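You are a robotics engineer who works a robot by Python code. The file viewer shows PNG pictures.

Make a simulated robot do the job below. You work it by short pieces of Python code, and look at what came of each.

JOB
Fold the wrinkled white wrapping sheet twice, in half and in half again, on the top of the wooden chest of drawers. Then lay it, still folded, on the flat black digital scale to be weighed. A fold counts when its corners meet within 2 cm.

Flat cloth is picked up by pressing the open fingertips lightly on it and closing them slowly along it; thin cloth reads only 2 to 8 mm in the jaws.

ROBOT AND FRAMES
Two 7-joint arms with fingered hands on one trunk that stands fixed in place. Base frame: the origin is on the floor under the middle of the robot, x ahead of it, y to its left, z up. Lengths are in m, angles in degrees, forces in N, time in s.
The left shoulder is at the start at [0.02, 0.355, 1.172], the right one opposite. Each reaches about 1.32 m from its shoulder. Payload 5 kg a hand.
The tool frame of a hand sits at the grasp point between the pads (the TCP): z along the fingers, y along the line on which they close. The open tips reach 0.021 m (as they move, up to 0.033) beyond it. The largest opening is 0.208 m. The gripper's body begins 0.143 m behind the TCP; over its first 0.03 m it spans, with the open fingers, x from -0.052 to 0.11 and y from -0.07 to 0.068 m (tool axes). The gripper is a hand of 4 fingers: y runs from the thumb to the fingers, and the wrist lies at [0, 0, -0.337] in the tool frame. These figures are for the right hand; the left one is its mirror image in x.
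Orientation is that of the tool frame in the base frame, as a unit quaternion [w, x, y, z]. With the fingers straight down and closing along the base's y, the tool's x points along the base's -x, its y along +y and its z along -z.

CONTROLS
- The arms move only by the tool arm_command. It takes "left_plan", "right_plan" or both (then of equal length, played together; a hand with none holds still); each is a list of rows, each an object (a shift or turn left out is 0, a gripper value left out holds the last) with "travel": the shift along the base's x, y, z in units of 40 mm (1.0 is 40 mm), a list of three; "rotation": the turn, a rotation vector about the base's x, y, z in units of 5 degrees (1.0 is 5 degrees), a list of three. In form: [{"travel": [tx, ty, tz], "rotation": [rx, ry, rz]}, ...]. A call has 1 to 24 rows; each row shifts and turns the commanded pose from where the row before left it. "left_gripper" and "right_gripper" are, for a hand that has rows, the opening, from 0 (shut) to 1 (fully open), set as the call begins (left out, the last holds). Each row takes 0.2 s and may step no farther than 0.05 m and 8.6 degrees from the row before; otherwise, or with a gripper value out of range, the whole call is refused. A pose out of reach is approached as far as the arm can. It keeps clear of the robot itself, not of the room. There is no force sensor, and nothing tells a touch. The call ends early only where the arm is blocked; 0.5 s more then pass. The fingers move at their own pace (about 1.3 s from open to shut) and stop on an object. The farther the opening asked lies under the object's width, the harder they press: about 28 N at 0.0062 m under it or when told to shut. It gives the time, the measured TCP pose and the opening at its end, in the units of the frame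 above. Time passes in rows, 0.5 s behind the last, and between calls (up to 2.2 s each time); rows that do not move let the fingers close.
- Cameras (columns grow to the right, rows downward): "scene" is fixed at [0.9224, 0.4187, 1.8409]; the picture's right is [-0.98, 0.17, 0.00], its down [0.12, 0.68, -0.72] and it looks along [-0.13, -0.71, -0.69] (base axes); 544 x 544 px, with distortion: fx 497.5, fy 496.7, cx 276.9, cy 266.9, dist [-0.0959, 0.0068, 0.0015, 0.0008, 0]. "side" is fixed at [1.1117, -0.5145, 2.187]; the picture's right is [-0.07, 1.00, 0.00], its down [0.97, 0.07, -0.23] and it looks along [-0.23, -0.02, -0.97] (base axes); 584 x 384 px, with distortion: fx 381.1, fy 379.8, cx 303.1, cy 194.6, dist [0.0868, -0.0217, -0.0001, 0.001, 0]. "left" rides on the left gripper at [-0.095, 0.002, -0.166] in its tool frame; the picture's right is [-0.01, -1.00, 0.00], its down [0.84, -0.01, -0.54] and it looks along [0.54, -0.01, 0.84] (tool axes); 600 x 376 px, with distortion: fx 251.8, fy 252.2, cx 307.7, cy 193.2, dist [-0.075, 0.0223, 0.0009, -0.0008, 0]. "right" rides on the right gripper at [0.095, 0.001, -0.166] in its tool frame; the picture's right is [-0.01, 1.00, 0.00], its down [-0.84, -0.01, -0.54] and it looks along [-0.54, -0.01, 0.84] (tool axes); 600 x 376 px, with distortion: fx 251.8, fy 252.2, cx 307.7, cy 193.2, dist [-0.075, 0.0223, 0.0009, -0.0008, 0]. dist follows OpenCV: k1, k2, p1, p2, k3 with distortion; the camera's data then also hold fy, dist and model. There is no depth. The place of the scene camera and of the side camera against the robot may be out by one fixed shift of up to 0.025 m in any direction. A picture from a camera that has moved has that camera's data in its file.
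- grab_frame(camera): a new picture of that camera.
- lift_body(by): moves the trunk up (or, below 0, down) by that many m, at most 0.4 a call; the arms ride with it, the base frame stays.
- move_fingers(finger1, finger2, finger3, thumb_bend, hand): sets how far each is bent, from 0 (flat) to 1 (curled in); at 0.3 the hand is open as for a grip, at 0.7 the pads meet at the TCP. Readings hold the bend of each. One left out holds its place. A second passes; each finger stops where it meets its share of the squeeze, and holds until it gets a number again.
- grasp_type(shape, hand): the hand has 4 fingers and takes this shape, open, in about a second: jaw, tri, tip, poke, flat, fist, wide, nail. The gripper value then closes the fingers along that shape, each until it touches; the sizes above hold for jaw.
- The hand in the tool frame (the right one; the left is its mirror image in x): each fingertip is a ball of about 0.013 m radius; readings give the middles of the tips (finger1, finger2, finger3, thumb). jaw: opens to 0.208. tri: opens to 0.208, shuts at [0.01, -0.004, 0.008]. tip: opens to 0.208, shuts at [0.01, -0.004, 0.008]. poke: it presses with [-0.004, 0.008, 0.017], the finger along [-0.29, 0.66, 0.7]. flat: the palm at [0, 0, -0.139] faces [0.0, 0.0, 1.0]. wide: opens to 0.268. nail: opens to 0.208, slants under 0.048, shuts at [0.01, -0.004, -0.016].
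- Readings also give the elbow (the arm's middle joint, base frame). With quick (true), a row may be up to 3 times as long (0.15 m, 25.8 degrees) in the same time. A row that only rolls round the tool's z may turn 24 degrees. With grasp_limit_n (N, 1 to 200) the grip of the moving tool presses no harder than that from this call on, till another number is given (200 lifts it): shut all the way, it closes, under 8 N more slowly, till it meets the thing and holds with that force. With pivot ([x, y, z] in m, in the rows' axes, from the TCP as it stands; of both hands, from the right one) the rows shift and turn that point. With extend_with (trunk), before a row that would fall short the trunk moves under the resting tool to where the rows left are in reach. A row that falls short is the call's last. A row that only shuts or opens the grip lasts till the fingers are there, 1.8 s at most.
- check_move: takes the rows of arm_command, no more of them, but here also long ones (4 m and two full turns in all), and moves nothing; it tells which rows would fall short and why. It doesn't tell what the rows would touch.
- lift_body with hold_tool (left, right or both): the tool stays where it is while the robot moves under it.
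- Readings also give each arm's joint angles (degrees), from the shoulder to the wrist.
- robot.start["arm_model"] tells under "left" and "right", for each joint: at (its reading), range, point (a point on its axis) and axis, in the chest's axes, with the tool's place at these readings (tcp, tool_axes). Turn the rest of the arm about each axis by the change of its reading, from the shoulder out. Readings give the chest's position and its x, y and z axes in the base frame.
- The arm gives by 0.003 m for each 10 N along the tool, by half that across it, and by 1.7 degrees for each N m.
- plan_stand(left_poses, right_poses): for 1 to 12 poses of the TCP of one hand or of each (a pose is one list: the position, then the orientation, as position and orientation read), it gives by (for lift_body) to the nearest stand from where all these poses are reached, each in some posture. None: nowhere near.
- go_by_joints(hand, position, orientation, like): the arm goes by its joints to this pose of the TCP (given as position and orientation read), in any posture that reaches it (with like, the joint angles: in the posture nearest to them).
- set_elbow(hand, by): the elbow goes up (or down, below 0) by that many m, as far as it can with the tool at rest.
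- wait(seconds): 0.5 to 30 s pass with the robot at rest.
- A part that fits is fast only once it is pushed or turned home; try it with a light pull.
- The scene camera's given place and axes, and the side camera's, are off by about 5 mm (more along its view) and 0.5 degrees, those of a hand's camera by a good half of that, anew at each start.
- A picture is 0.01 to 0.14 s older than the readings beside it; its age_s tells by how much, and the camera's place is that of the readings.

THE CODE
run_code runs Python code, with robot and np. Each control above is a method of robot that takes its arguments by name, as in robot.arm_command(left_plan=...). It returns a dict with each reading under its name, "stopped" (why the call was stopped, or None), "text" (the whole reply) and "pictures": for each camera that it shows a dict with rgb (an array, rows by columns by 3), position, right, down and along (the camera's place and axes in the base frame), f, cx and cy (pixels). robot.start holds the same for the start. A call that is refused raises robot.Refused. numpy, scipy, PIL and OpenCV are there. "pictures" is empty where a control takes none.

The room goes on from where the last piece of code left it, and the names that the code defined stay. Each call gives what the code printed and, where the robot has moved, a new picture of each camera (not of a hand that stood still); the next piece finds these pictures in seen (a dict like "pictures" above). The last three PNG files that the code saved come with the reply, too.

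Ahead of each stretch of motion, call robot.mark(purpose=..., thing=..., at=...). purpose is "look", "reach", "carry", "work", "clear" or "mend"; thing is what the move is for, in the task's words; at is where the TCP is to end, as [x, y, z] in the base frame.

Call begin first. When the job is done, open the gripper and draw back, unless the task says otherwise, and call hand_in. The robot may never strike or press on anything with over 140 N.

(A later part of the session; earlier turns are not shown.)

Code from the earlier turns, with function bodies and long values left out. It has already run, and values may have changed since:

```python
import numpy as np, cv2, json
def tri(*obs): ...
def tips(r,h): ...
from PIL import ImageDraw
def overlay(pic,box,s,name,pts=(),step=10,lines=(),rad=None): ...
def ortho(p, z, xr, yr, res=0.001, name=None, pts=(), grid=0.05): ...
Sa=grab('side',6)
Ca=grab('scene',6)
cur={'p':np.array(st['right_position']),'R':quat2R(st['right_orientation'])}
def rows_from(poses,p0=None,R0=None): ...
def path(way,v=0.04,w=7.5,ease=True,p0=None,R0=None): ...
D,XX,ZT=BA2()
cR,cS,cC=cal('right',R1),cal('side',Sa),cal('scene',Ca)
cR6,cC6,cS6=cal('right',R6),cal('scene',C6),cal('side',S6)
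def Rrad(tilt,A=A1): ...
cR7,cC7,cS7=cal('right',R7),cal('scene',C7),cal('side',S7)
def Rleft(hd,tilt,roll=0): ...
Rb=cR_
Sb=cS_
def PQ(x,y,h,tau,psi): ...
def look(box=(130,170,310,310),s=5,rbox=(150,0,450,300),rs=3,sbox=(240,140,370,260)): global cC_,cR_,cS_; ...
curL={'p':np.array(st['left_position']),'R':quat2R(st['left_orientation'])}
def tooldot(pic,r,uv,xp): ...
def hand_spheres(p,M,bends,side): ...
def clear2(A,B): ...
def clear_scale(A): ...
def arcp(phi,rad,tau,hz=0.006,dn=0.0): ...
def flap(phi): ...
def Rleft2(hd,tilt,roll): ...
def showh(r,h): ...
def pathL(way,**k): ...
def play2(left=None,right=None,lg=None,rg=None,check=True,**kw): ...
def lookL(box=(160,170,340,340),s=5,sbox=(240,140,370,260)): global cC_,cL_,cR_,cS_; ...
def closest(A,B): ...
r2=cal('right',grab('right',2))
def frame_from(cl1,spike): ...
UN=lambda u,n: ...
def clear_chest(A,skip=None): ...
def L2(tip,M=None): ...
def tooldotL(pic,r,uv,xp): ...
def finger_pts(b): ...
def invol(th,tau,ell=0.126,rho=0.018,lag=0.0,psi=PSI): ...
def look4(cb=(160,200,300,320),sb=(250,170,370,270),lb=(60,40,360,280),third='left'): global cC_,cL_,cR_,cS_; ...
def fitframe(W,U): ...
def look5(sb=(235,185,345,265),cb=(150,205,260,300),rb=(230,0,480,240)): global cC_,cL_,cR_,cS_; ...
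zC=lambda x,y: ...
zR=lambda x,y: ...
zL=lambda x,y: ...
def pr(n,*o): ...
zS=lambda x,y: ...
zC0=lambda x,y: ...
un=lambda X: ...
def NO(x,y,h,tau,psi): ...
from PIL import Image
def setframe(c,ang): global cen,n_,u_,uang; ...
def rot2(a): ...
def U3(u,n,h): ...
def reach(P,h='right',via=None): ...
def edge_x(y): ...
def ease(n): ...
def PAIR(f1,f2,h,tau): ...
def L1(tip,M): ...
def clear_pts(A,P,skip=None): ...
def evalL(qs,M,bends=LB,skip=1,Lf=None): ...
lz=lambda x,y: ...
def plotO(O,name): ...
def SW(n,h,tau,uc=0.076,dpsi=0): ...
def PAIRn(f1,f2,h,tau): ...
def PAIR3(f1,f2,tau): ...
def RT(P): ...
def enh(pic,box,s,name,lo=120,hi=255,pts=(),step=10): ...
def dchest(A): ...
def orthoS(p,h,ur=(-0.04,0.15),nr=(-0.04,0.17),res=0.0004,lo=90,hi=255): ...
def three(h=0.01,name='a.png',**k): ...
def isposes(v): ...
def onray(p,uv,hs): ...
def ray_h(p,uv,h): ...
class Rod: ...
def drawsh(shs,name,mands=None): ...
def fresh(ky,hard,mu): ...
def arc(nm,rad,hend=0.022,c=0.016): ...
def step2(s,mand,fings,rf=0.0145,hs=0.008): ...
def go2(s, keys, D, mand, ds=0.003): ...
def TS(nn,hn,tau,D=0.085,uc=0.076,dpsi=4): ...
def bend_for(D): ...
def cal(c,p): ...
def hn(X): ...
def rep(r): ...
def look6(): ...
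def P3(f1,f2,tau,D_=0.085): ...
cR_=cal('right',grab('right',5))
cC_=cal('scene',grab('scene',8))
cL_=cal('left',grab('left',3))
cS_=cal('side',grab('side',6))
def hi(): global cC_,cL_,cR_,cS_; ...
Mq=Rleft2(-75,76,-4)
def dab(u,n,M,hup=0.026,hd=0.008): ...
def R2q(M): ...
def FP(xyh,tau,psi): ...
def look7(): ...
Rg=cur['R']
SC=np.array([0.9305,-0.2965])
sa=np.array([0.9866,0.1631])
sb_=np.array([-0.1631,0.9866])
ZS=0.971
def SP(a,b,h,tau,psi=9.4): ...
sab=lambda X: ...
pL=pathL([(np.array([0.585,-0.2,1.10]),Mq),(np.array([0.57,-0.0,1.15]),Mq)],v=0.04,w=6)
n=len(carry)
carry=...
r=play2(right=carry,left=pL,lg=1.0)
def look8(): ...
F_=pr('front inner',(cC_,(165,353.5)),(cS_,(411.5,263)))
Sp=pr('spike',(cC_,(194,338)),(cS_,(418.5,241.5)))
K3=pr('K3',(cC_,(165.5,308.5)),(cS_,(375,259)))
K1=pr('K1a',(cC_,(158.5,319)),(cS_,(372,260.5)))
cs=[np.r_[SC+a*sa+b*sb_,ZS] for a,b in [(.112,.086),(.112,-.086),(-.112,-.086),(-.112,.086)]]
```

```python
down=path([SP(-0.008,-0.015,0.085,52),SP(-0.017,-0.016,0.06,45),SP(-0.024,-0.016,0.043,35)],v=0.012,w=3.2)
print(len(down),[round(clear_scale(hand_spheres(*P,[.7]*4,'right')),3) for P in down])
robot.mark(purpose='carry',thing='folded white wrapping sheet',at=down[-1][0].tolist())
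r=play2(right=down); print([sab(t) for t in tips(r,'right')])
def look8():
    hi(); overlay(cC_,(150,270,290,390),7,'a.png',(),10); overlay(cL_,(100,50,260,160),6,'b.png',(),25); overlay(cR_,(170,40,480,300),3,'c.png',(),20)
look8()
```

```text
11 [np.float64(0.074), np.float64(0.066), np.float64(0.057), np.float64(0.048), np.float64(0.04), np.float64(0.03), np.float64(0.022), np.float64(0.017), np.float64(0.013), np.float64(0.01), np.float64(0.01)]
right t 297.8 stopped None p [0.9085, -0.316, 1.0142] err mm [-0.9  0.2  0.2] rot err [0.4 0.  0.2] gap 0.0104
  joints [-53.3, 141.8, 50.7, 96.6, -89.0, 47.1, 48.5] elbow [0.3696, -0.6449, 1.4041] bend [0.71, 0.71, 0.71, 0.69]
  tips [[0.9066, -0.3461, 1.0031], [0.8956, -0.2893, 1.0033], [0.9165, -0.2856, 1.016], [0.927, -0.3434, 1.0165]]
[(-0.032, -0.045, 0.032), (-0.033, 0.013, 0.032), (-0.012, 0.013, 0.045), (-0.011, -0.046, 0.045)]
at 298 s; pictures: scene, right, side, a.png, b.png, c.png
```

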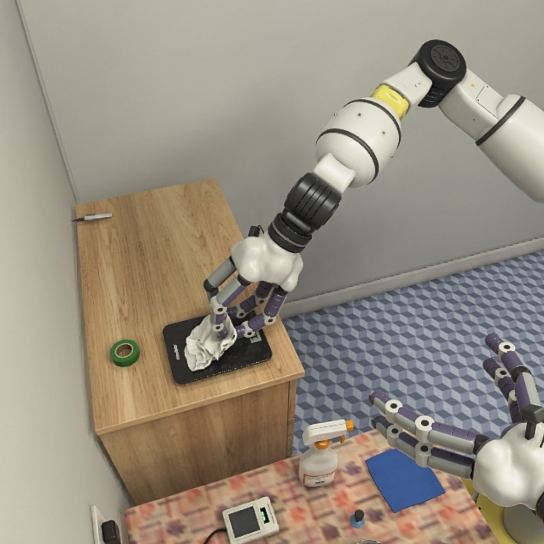

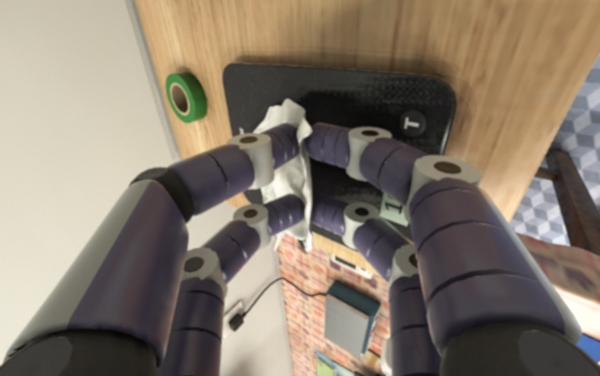

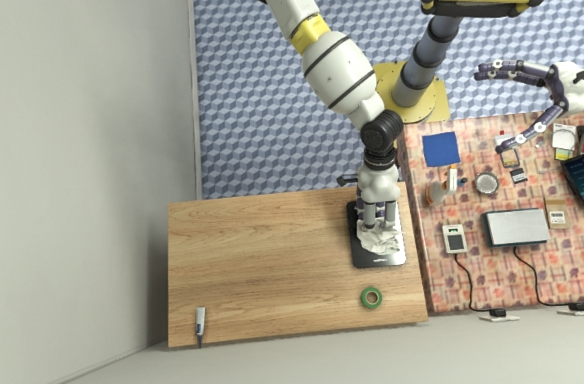

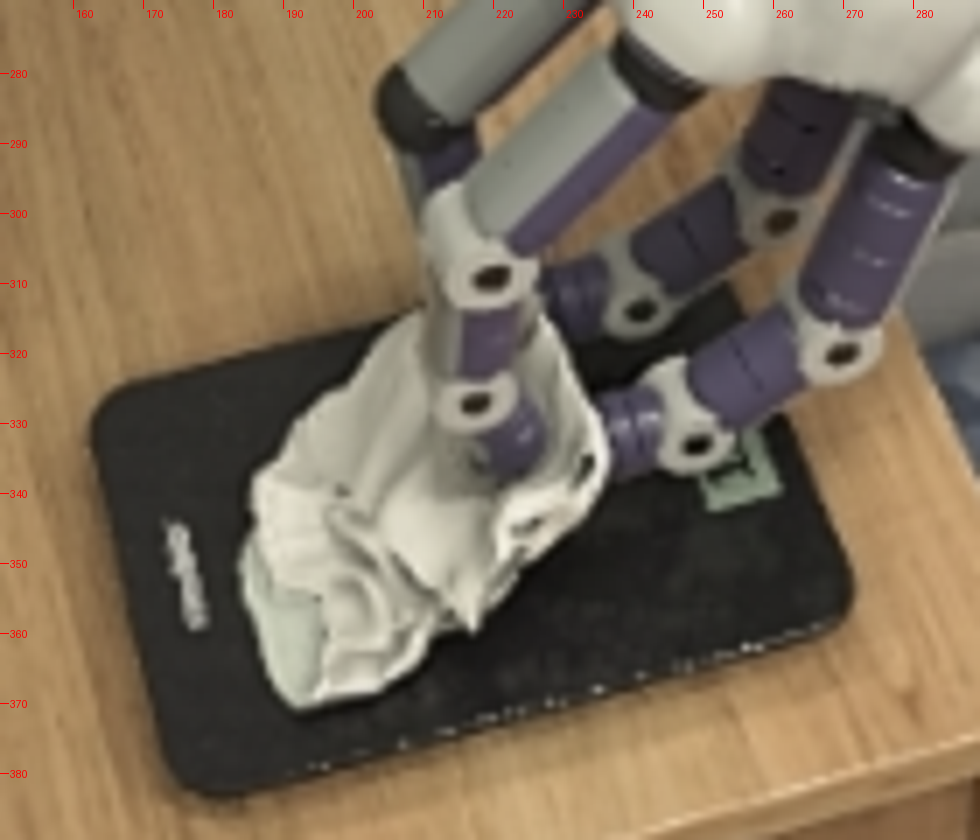

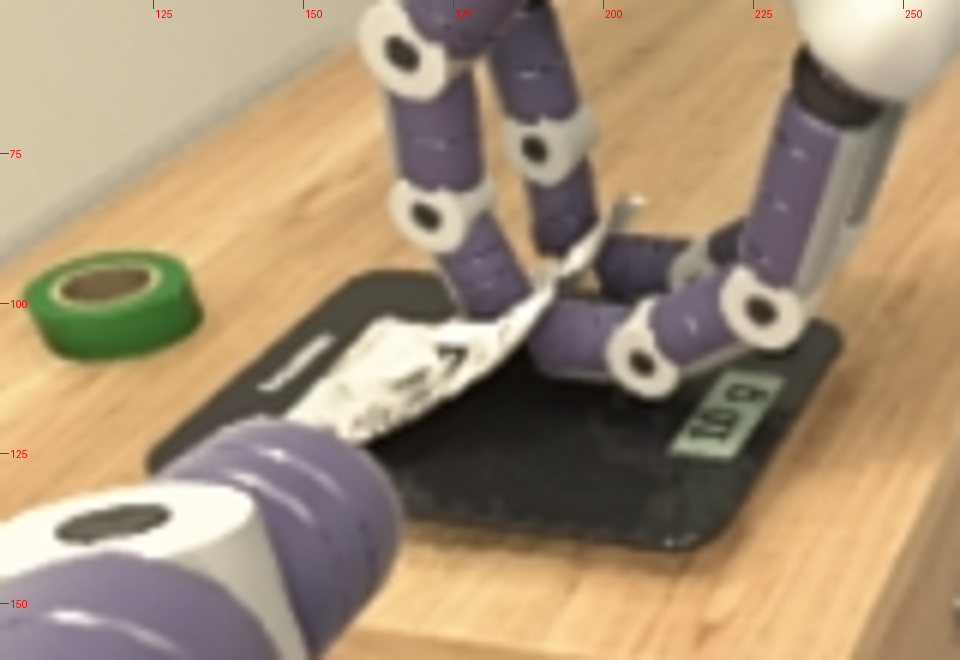

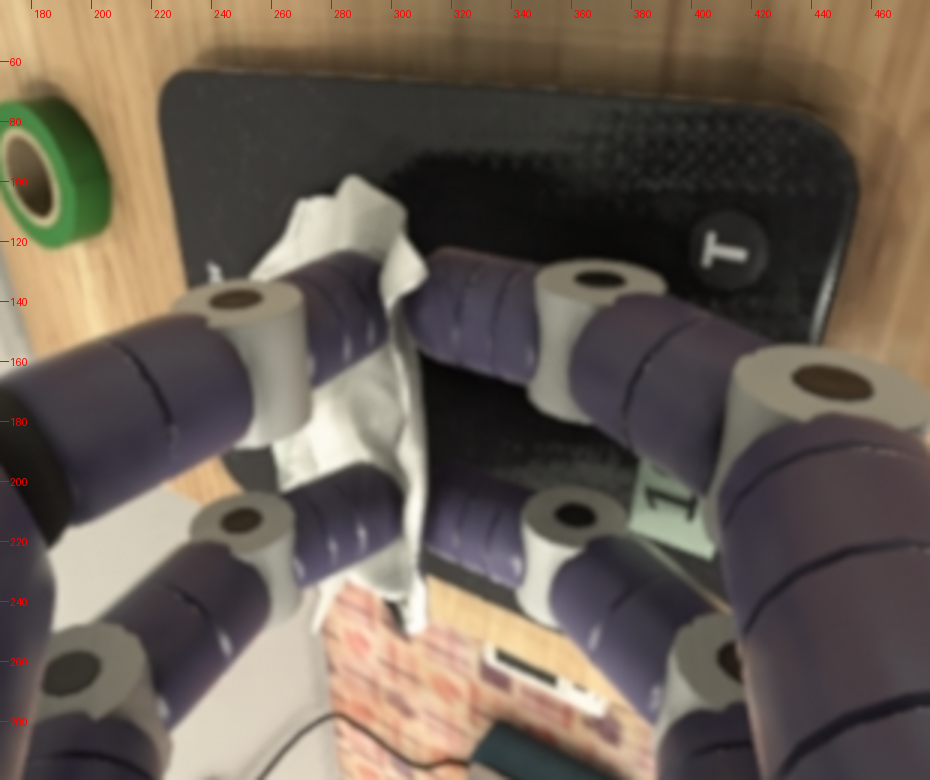

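```python
rel=[SP(-0.024,-0.016,0.043,35),SP(-0.028,-0.016,0.044,35),SP(-0.036,-0.016,0.045,35),SP(-0.044,-0.016,0.046,35)]
print([round(clear_scale(hand_spheres(*P,[bend_for(0.056)]*4,'right')),3) for P in rel])
robot.mark(purpose='clear',thing='folded white wrapping sheet',at=rel[-1][0].tolist())
r=play2(right=rel,rg=0.145); print([sab(t) for t in tips(r,'right')]); look8()
```

```text
[np.float64(0.003), np.float64(0.004), np.float64(0.005), np.float64(0.006)]
right t 299.9 stopped None p [0.8889, -0.3191, 1.017] err mm [-0.8  0.4  0. ] rot err [0.1 0.2 0.2] gap 0.0296
  joints [-51.5, 140.7, 49.8, 99.6, -89.9, 47.6, 50.1] elbow [0.3588, -0.6566, 1.4109] bend [0.64, 0.64, 0.64, 0.65]
  tips [[0.8753, -0.3511, 0.9936], [0.8662, -0.2939, 0.9948], [0.911, -0.2856, 1.0258], [0.9213, -0.3435, 1.0253]]
[(-0.063, -0.045, 0.023), (-0.063, 0.013, 0.024), (-0.017, 0.014, 0.055), (-0.017, -0.045, 0.054)]
at 300 s; pictures: scene, right, side, a.png, b.png, c.png
```

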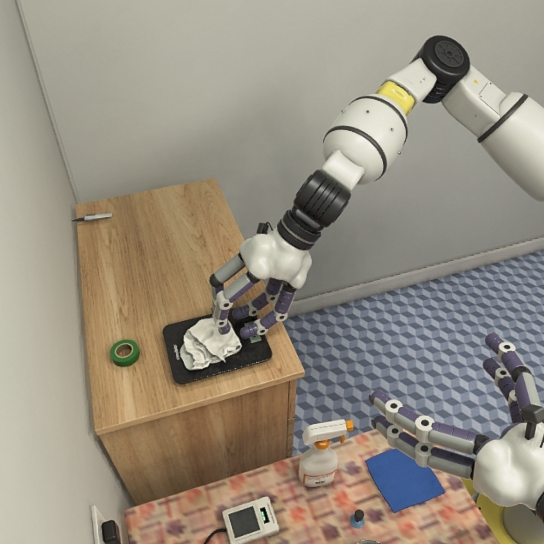

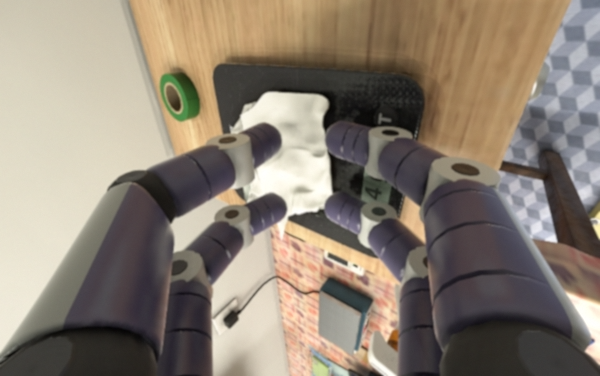

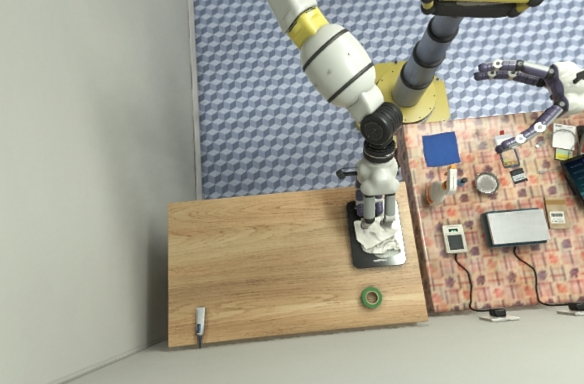

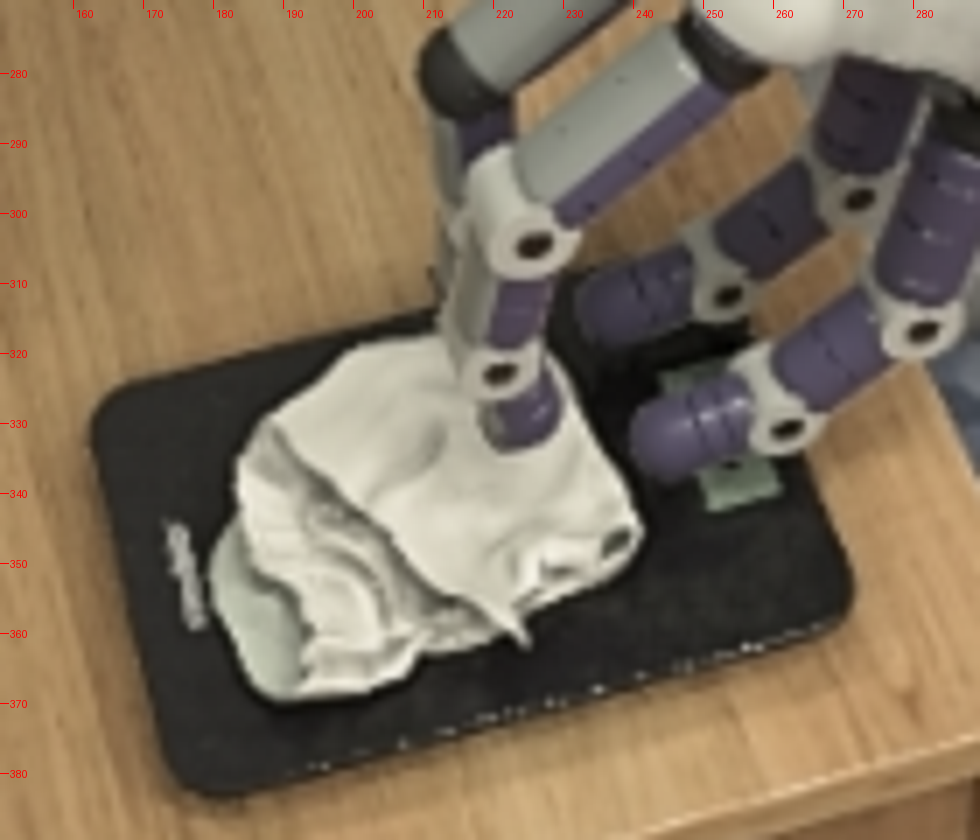

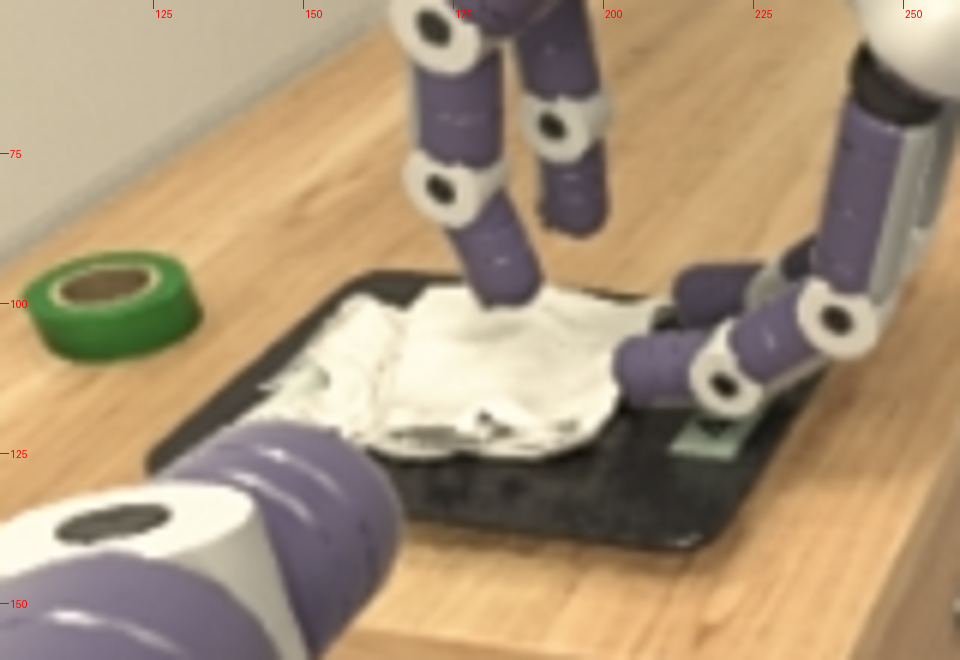

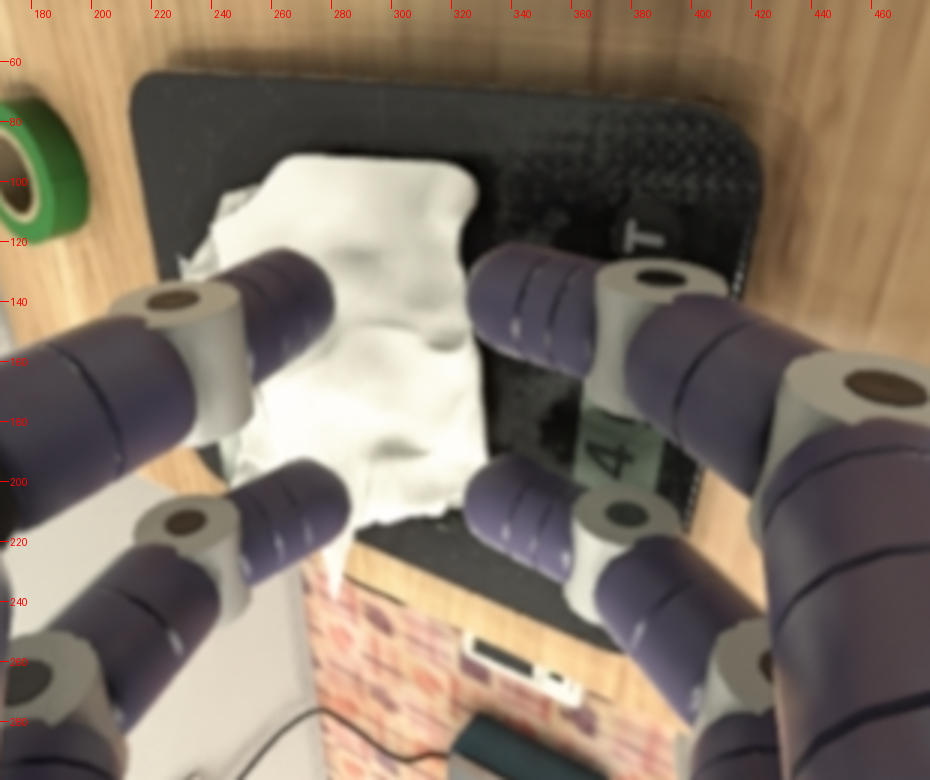

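```python
enh(cC_,(172,310,232,372),16,'a.png',110,255,(),5); enh(cS_,(348,215,408,265),16,'b.png',110,255,(),5); enh(cR_,(215,80,295,160),12,'c.png',110,255,(),10)
```

```text
at 300 s; pictures: a.png, b.png, c.png
```

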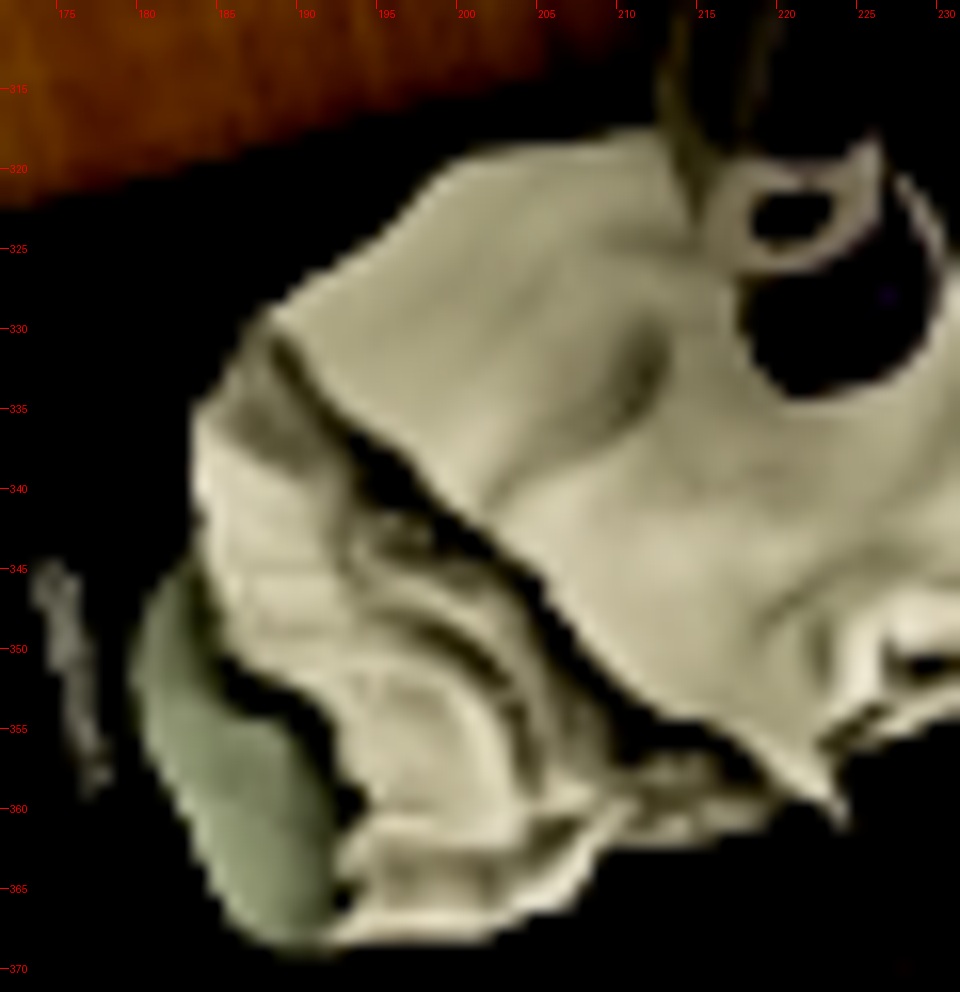

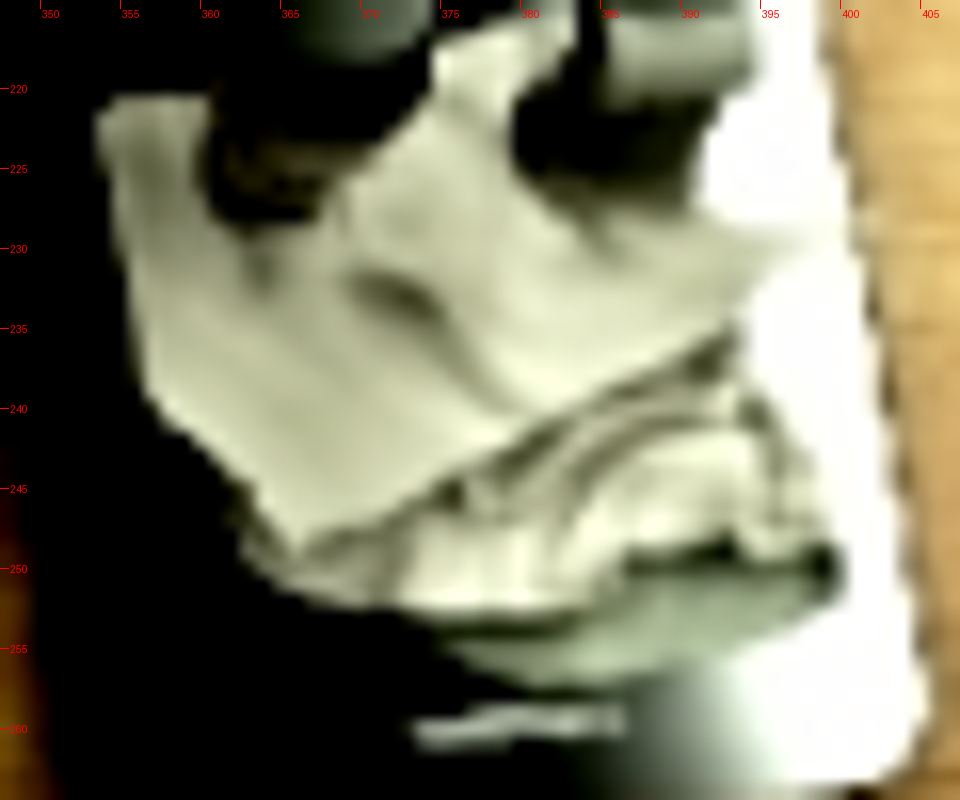

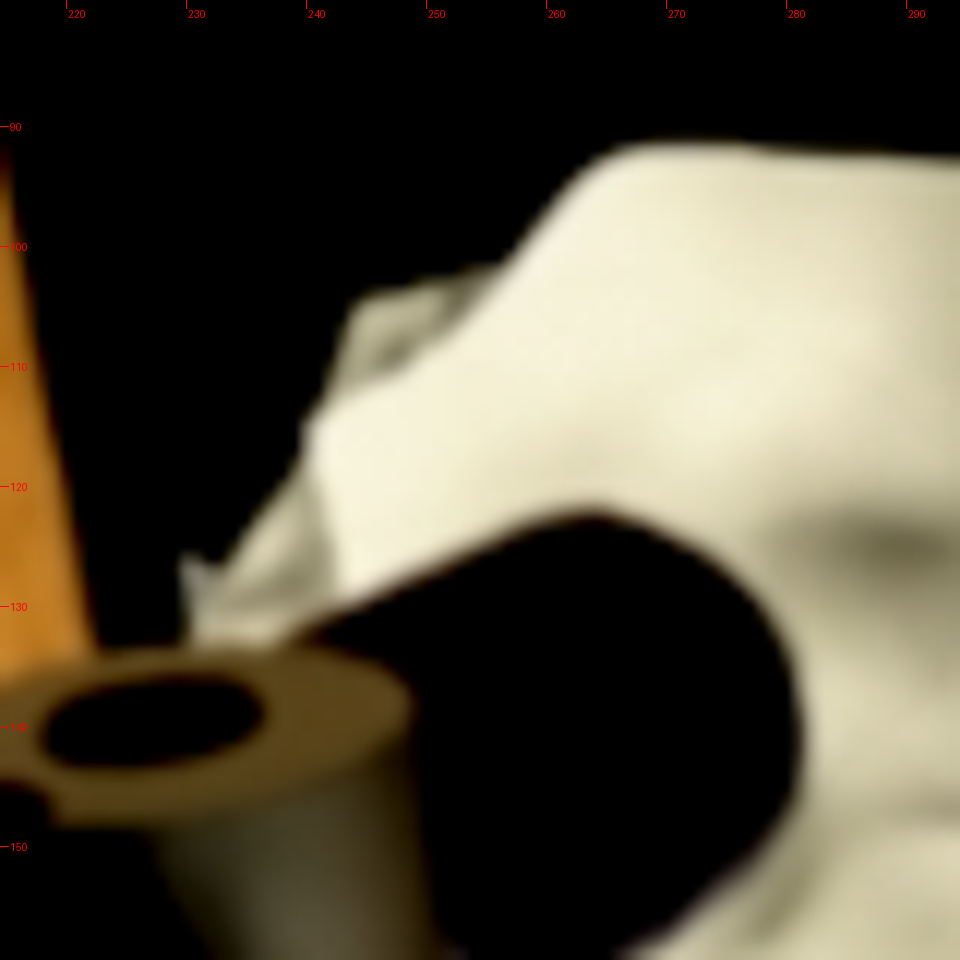

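```python
K3=pr('K3',(cC_,(188,329)),(cS_,(365.8,248.8)),(cR_,(239.5,114))); print(sab(K3))
print(sab(tri((cC_,(188,329)),(cS_,(365.8,248.8)))[0]),sab(tri((cC_,(188,329)),(cR_,(239.5,114)))[0]))
K1=pr('K1a',(cC_,(183.5,335)),(cS_,(362.7,249.3)),(cR_,(244,104))); print(sab(K1))
print(sab(tri((cC_,(183.5,335)),(cR_,(244,104)))[0]),sab(tri((cS_,(362.7,249.3)),(cR_,(244,104)))[0]))
print(np.linalg.norm(K3-K1))
overlay(cL_,(120,75,220,140),10,'a.png',[K3,K1],10); overlay(cC_,(172,310,232,372),16,'b.png',[K3,K1],5)
```

```text
K3 [ 0.992 -0.332  0.985] h 33 [[-0.2, -0.0], [-0.3, 0.1], [0.3, 1.2]]
(0.055, -0.045, 0.014)
(0.055, -0.044, 0.014) (0.055, -0.045, 0.013)
K1a [ 1.    -0.335  0.967] h 16 [[1.8, -2.1], [0.6, 2.3], [3.2, 1.3]]
(0.062, -0.05, -0.004)
(0.068, -0.049, -0.006) (0.055, -0.053, 0.006)
0.019226628587602327
at 300 s; pictures: a.png, b.png
```

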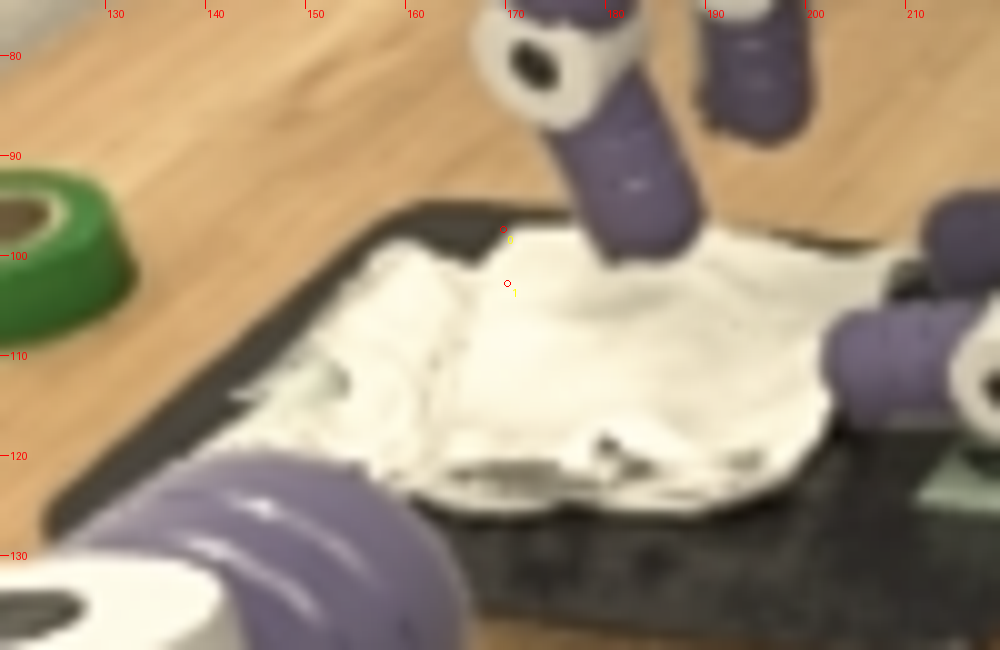

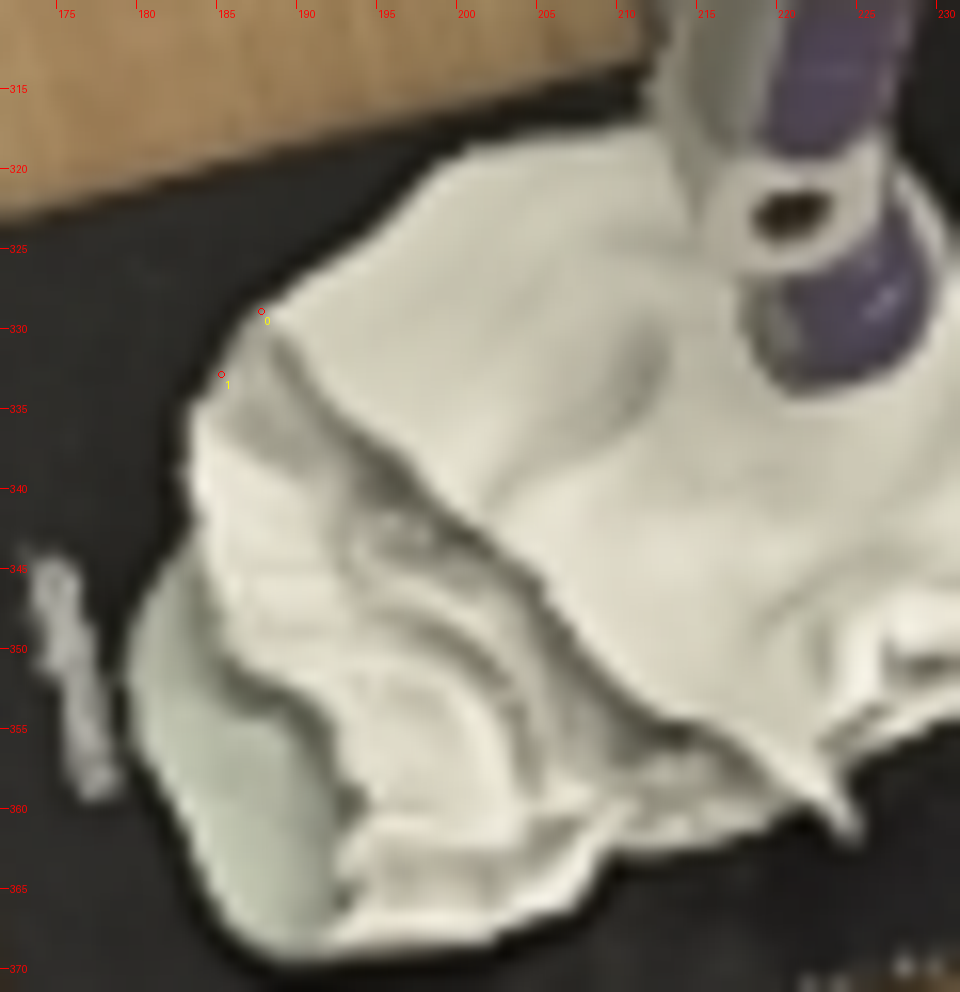

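```python
pics=[(k,v) for k,v in globals().items() if isinstance(v,dict) and 'rgb' in v]
for k,v in pics: print(k,v['rgb'].shape,np.round(v['position'],3),v['rgb'].dtype)
import os; print(os.listdir('.'))
```

```text
S (384, 584, 3) [ 1.112 -0.514  2.187] uint8
c (376, 600, 3) [ 0.697 -0.414  1.071] float64
L (376, 600, 3) [0.652 0.131 1.348] uint8
p (376, 600, 3) [ 0.703 -0.418  1.073] float64
Sa (384, 584, 3) [ 1.112 -0.514  2.187] float64
Ca (544, 544, 3) [0.922 0.419 1.841] float64
R1 (376, 600, 3) [ 0.932 -0.616  1.3  ] float64
S1 (384, 584, 3) [ 1.112 -0.514  2.187] float64
C1 (544, 544, 3) [0.922 0.419 1.841] float64
cR (376, 600, 3) [ 0.933 -0.62   1.297] float64
cS (384, 584, 3) [ 1.112 -0.521  2.201] float64
cC (544, 544, 3) [0.919 0.404 1.852] float64
R2 (376, 600, 3) [ 1.058 -0.631  1.232] float64
R3 (376, 600, 3) [ 1.064 -0.628  1.191] float64
C3 (544, 544, 3) [0.922 0.419 1.841] float64
S3 (384, 584, 3) [ 1.112 -0.514  2.187] float64
R4 (376, 600, 3) [ 1.064 -0.63   1.18 ] float64
C4 (544, 544, 3) [0.922 0.419 1.841] float64
R5 (376, 600, 3) [ 1.063 -0.63   1.178] float64
C5 (544, 544, 3) [0.922 0.419 1.841] float64
R6 (376, 600, 3) [ 1.013 -0.776  1.267] float64
C6 (544, 544, 3) [0.922 0.419 1.841] float64
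S6 (384, 584, 3) [ 1.112 -0.514  2.187] float64
cR6 (376, 600, 3) [ 1.015 -0.779  1.263] float64
cC6 (544, 544, 3) [0.919 0.404 1.852] float64
cS6 (384, 584, 3) [ 1.112 -0.521  2.201] float64
R7 (376, 600, 3) [ 0.567 -0.646  1.046] float64
C7 (544, 544, 3) [0.922 0.419 1.841] float64
S7 (384, 584, 3) [ 1.112 -0.514  2.187] float64
cR7 (376, 600, 3) [ 0.569 -0.646  1.042] float64
cC7 (544, 544, 3) [0.919 0.404 1.852] float64
cS7 (384, 584, 3) [ 1.112 -0.521  2.201] float64
cR_ (376, 600, 3) [ 0.81  -0.429  1.148] float64
cC_ (544, 544, 3) [0.919 0.404 1.852] float64
cS_ (384, 584, 3) [ 1.112 -0.521  2.201] float64
Rb (376, 600, 3) [ 0.727 -0.566  1.323] float64
Cb (544, 544, 3) [0.919 0.404 1.852] float64
Sb (384, 584, 3) [ 1.112 -0.521  2.201] float64
c0 (376, 600, 3) [ 0.933 -0.62   1.297] float64
cL_ (376, 600, 3) [0.54  0.138 1.284] float64
q (376, 600, 3) [ 0.961 -0.542  1.168] float64
c2 (544, 544, 3) [0.919 0.404 1.852] float64
s2 (384, 584, 3) [ 1.112 -0.521  2.201] float64
r2 (376, 600, 3) [ 0.914 -0.57   1.182] float64
Lp (376, 600, 3) [ 0.689 -0.308  1.182] uint8
cC2 (544, 544, 3) [0.919 0.404 1.852] float64
cC_a (544, 544, 3) [0.919 0.404 1.852] float64
cL_a (376, 600, 3) [ 0.638 -0.238  1.155] float64
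cS_a (384, 584, 3) [ 1.112 -0.521  2.201] float64
cR_a (376, 600, 3) [ 0.873 -0.62   1.202] float64
['now.json', '.link', '.new', 'a.png', '.mark', 'c.png', '.shown', 'printed.txt', 'pics', 'b.png']
at 300 s; pictures: none, as the robot has not moved
```

```python
ims=[]
for nm,p in [('cR',cR),('cR6',cR6),('Rb',Rb),('Sb',Sb),('cS7',cS7),('r2',r2)]:
    im=ortho(p,ZT+0.003,(0.70,1.16),(-0.88,-0.38),0.001,'im'); ImageDraw.Draw(im).text((20,20),nm,fill='yellow'); ims.append(im)
W=Image.new('RGB',(1500,920))
for i,im in enumerate(ims): W.paste(im,((i%3)*500,(i//3)*460))
W.save('a.png')
```

```text
at 300 s; pictures: a.png
```

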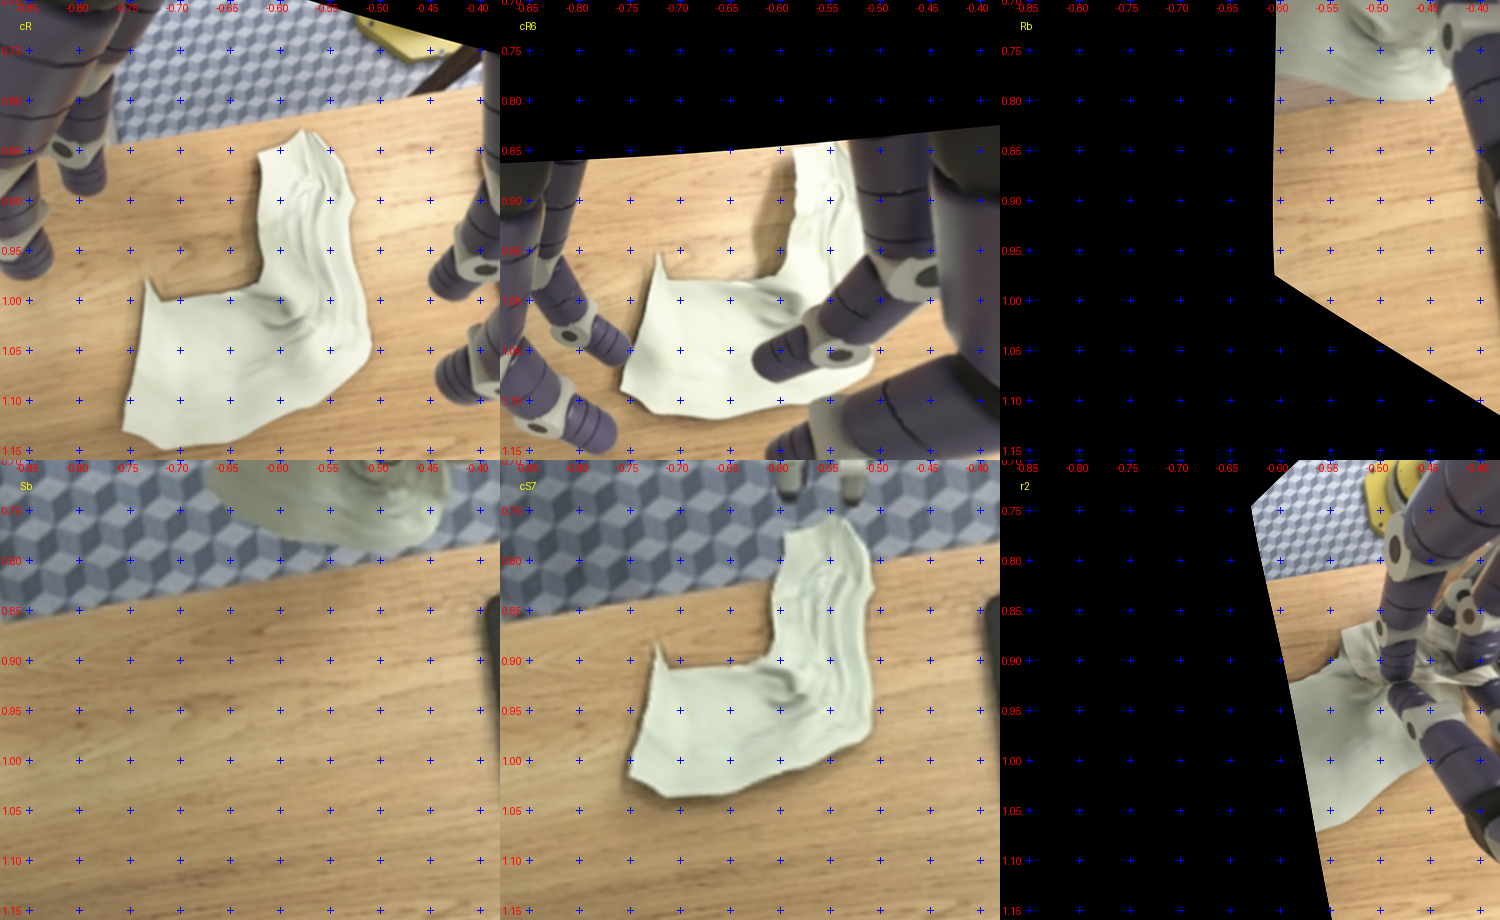

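```python
w1=path([SP(-0.05,-0.016,0.062,35),SP(-0.075,-0.02,0.115,37)],v=0.028,w=5,ease=False)
w2=path([SP(-0.14,-0.035,0.18,40),SP(-0.24,-0.06,0.22,42)],v=0.04,w=5,p0=w1[-1][0],R0=w1[-1][1])
B=hand_spheres(curL['p'],curL['R'],[.3]*4,'left')
print([round(clear_scale(hand_spheres(*P,[.64]*4,'right')),3) for P in w1],[(round(clear_scale(hand_spheres(*P,[.3]*4,'right')),3),round(clear2(hand_spheres(*P,[.3]*4,'right'),B),2)) for P in w2])
t=robot.check_move(right_plan=rows_from(w1+w2,cur['p'],cur['R']))['text']; print(t[:100])
if t.startswith('every'):
    robot.mark(purpose='clear',thing='folded white wrapping sheet',at=w2[-1][0].tolist())
    r=play2(right=w1)
    if not r['stopped']: r=play2(right=w2,rg=1.0)
    hi(); overlay(cC_,(150,290,290,390),7,'a.png',(),10); overlay(cS_,(335,190,420,280),10,'b.png',(),10); overlay(cR_,(150,40,450,300),3,'c.png',(),20)
```

```text
[np.float64(0.029), np.float64(0.051), np.float64(0.074)] [(np.float64(0.065), np.float64(0.3)), (np.float64(0.097), np.float64(0.31)), (np.float64(0.128), np.float64(0.32)), (np.float64(0.157), np.float64(0.32)), (np.float64(0.188), np.float64(0.32)), (np.float64(0.22), np.float64(0.32)), (np.float64(0.235), np.float64(0.33))]
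every row is in reach
right fingertips at the last pose, as now bent (base frame): [[0.693, -0.425, 
right t 301.6 stopped None p [0.8602, -0.3284, 1.0872] err mm [0.4 0.1 1.2] rot err [ 0.  -0.1  0.2] gap 0.0296
  joints [-45.2, 137.4, 50.7, 103.7, -88.3, 50.9, 49.7] elbow [0.3188, -0.6794, 1.4344] bend [0.64, 0.64, 0.64, 0.65]
  tips [[0.8476, -0.3602, 1.0631], [0.8385, -0.3031, 1.0642], [0.8819, -0.295, 1.0971], [0.8922, -0.3529, 1.0966]]
right t 304.0 stopped None p [0.7033, -0.3959, 1.192] err mm [-0.2 -1.1  1. ] rot err [0.1 0.2 0.1] gap 0.2076
  joints [-26.8, 119.8, 50.5, 122.1, -87.9, 61.8, 49.8] elbow [0.1662, -0.7817, 1.4094] bend [0.3, 0.3, 0.3, 0.3]
  tips [[0.6271, -0.438, 1.1086], [0.6179, -0.3803, 1.108], [0.7903, -0.3517, 1.2641], [0.7999, -0.4104, 1.2631]]
at 304 s; pictures: scene, right, side, a.png, b.png, c.png
```

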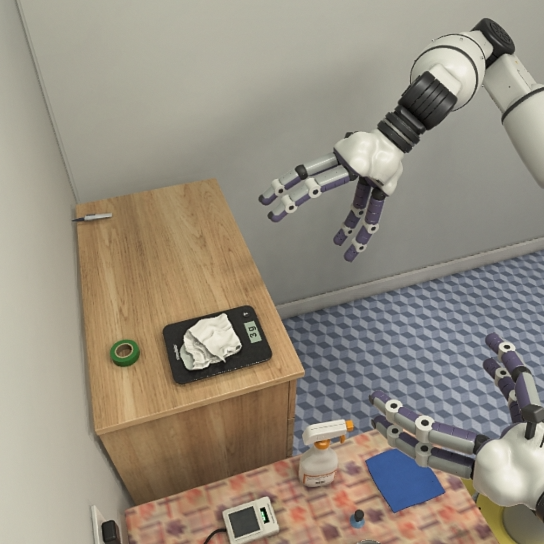

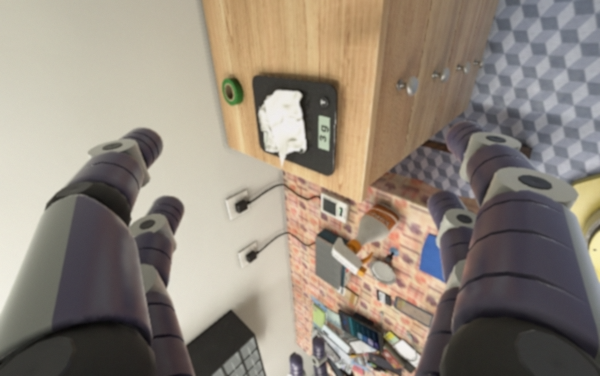

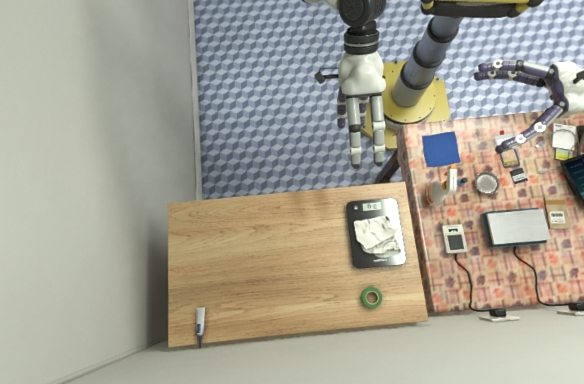

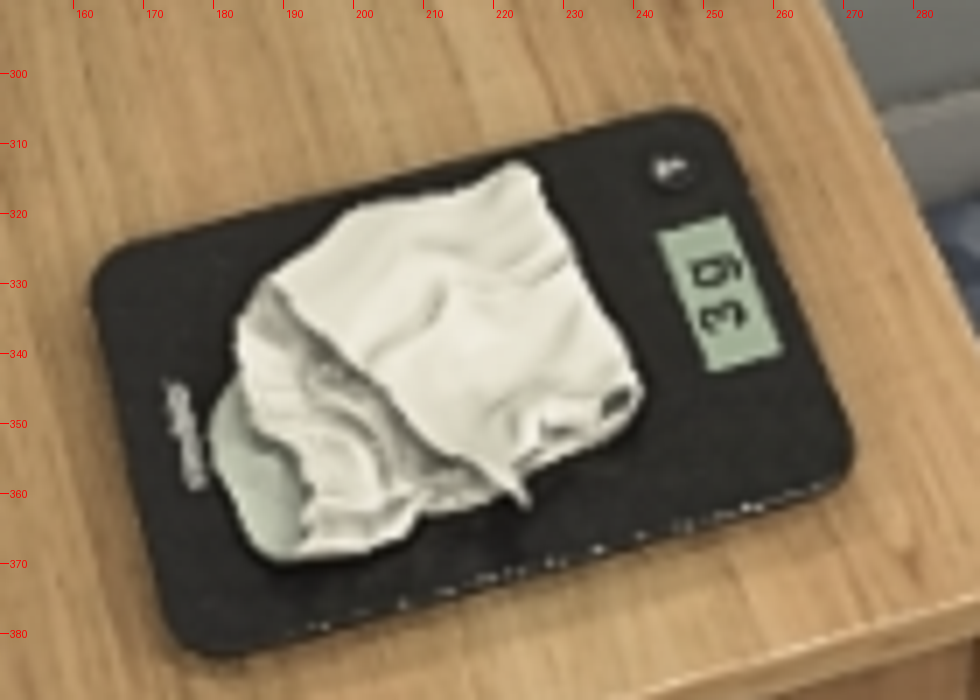

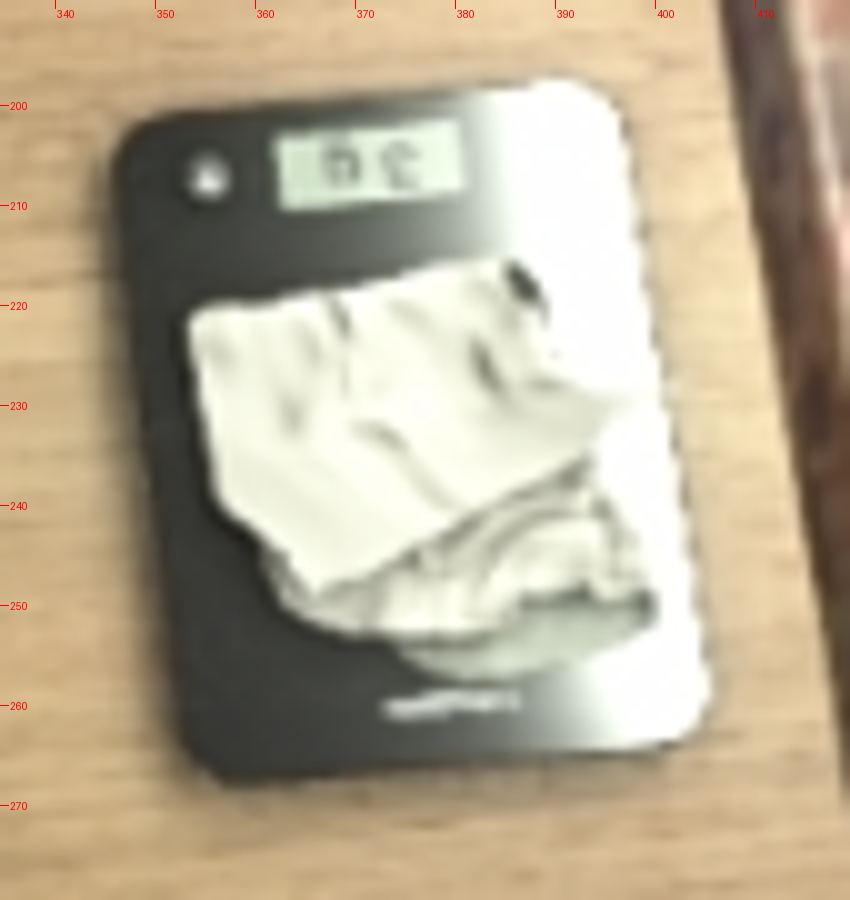

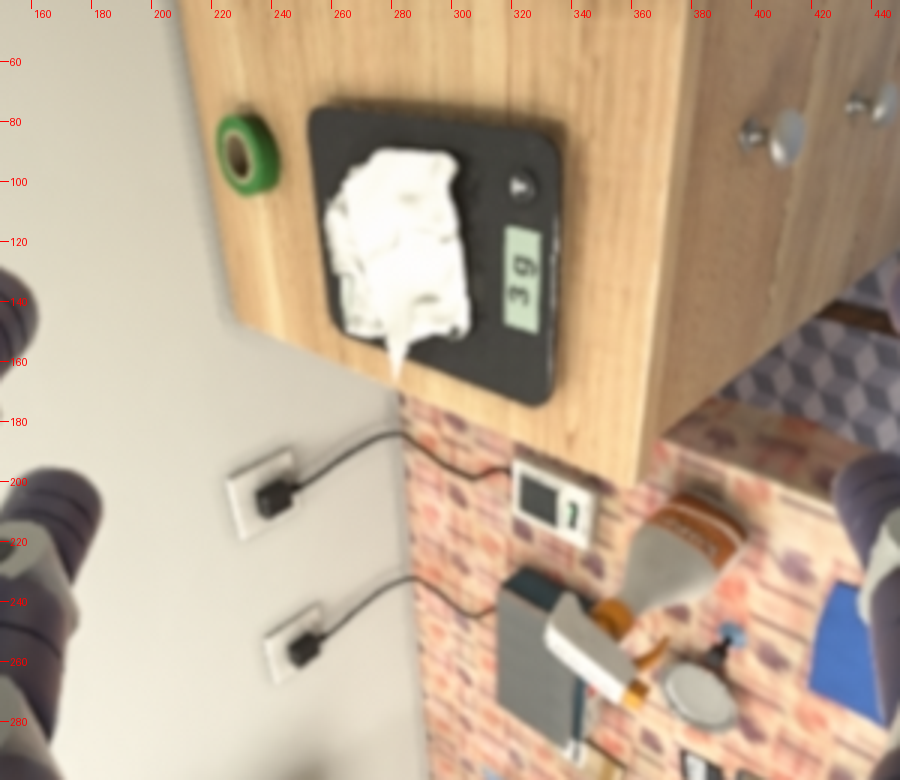

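```python
K3=pr('K3',(cC_,(188,329)),(cS_,(365.8,248.8))); print(sab(K3))
Sp=pr('spike',(cC_,(224.5,362)),(cR_,(281.5,166))); print(sab(Sp))
Fc=pr('crease-1 front end',(cC_,(192.5,367.5)),(cS_,(400,250))); print(sab(Fc), 'spike to it',np.linalg.norm(Sp-Fc).round(3),'spike to K3',np.linalg.norm(Sp-K3).round(3))
Kb=ray_h(cS_,(374,254),ZS-ZT+0.002); print('bottom edge where it goes under',sab(Kb),np.linalg.norm(Kb-K3).round(3))
W=Image.new('RGB',(1168,928))
W.paste(Image.fromarray(Ca['rgb'].astype(np.uint8)),(0,0)); W.paste(Image.fromarray(cC_['rgb'].astype(np.uint8)),(584,0))
W.paste(Image.fromarray(Sa['rgb'].astype(np.uint8)),(0,544)); W.paste(Image.fromarray(cS_['rgb'].astype(np.uint8)),(584,544)); W.save('a.png')
```

```text
K3 [ 0.992 -0.331  0.985] h 34 [[-0.1, 0.0], [-0.0, -0.0]]
(0.055, -0.044, 0.014)
spike [ 0.92  -0.219  0.998] h 47 [[-0.3, -0.2], [0.3, 0.3]]
(0.002, 0.079, 0.027)
crease-1 front end [ 0.987 -0.224  0.985] h 34 [[-0.2, 0.1], [-0.0, -0.1]]
(0.068, 0.062, 0.014) spike to it 0.069 spike to K3 0.134
bottom edge where it goes under (0.073, -0.018, 0.002) 0.034
at 304 s; pictures: a.png
```

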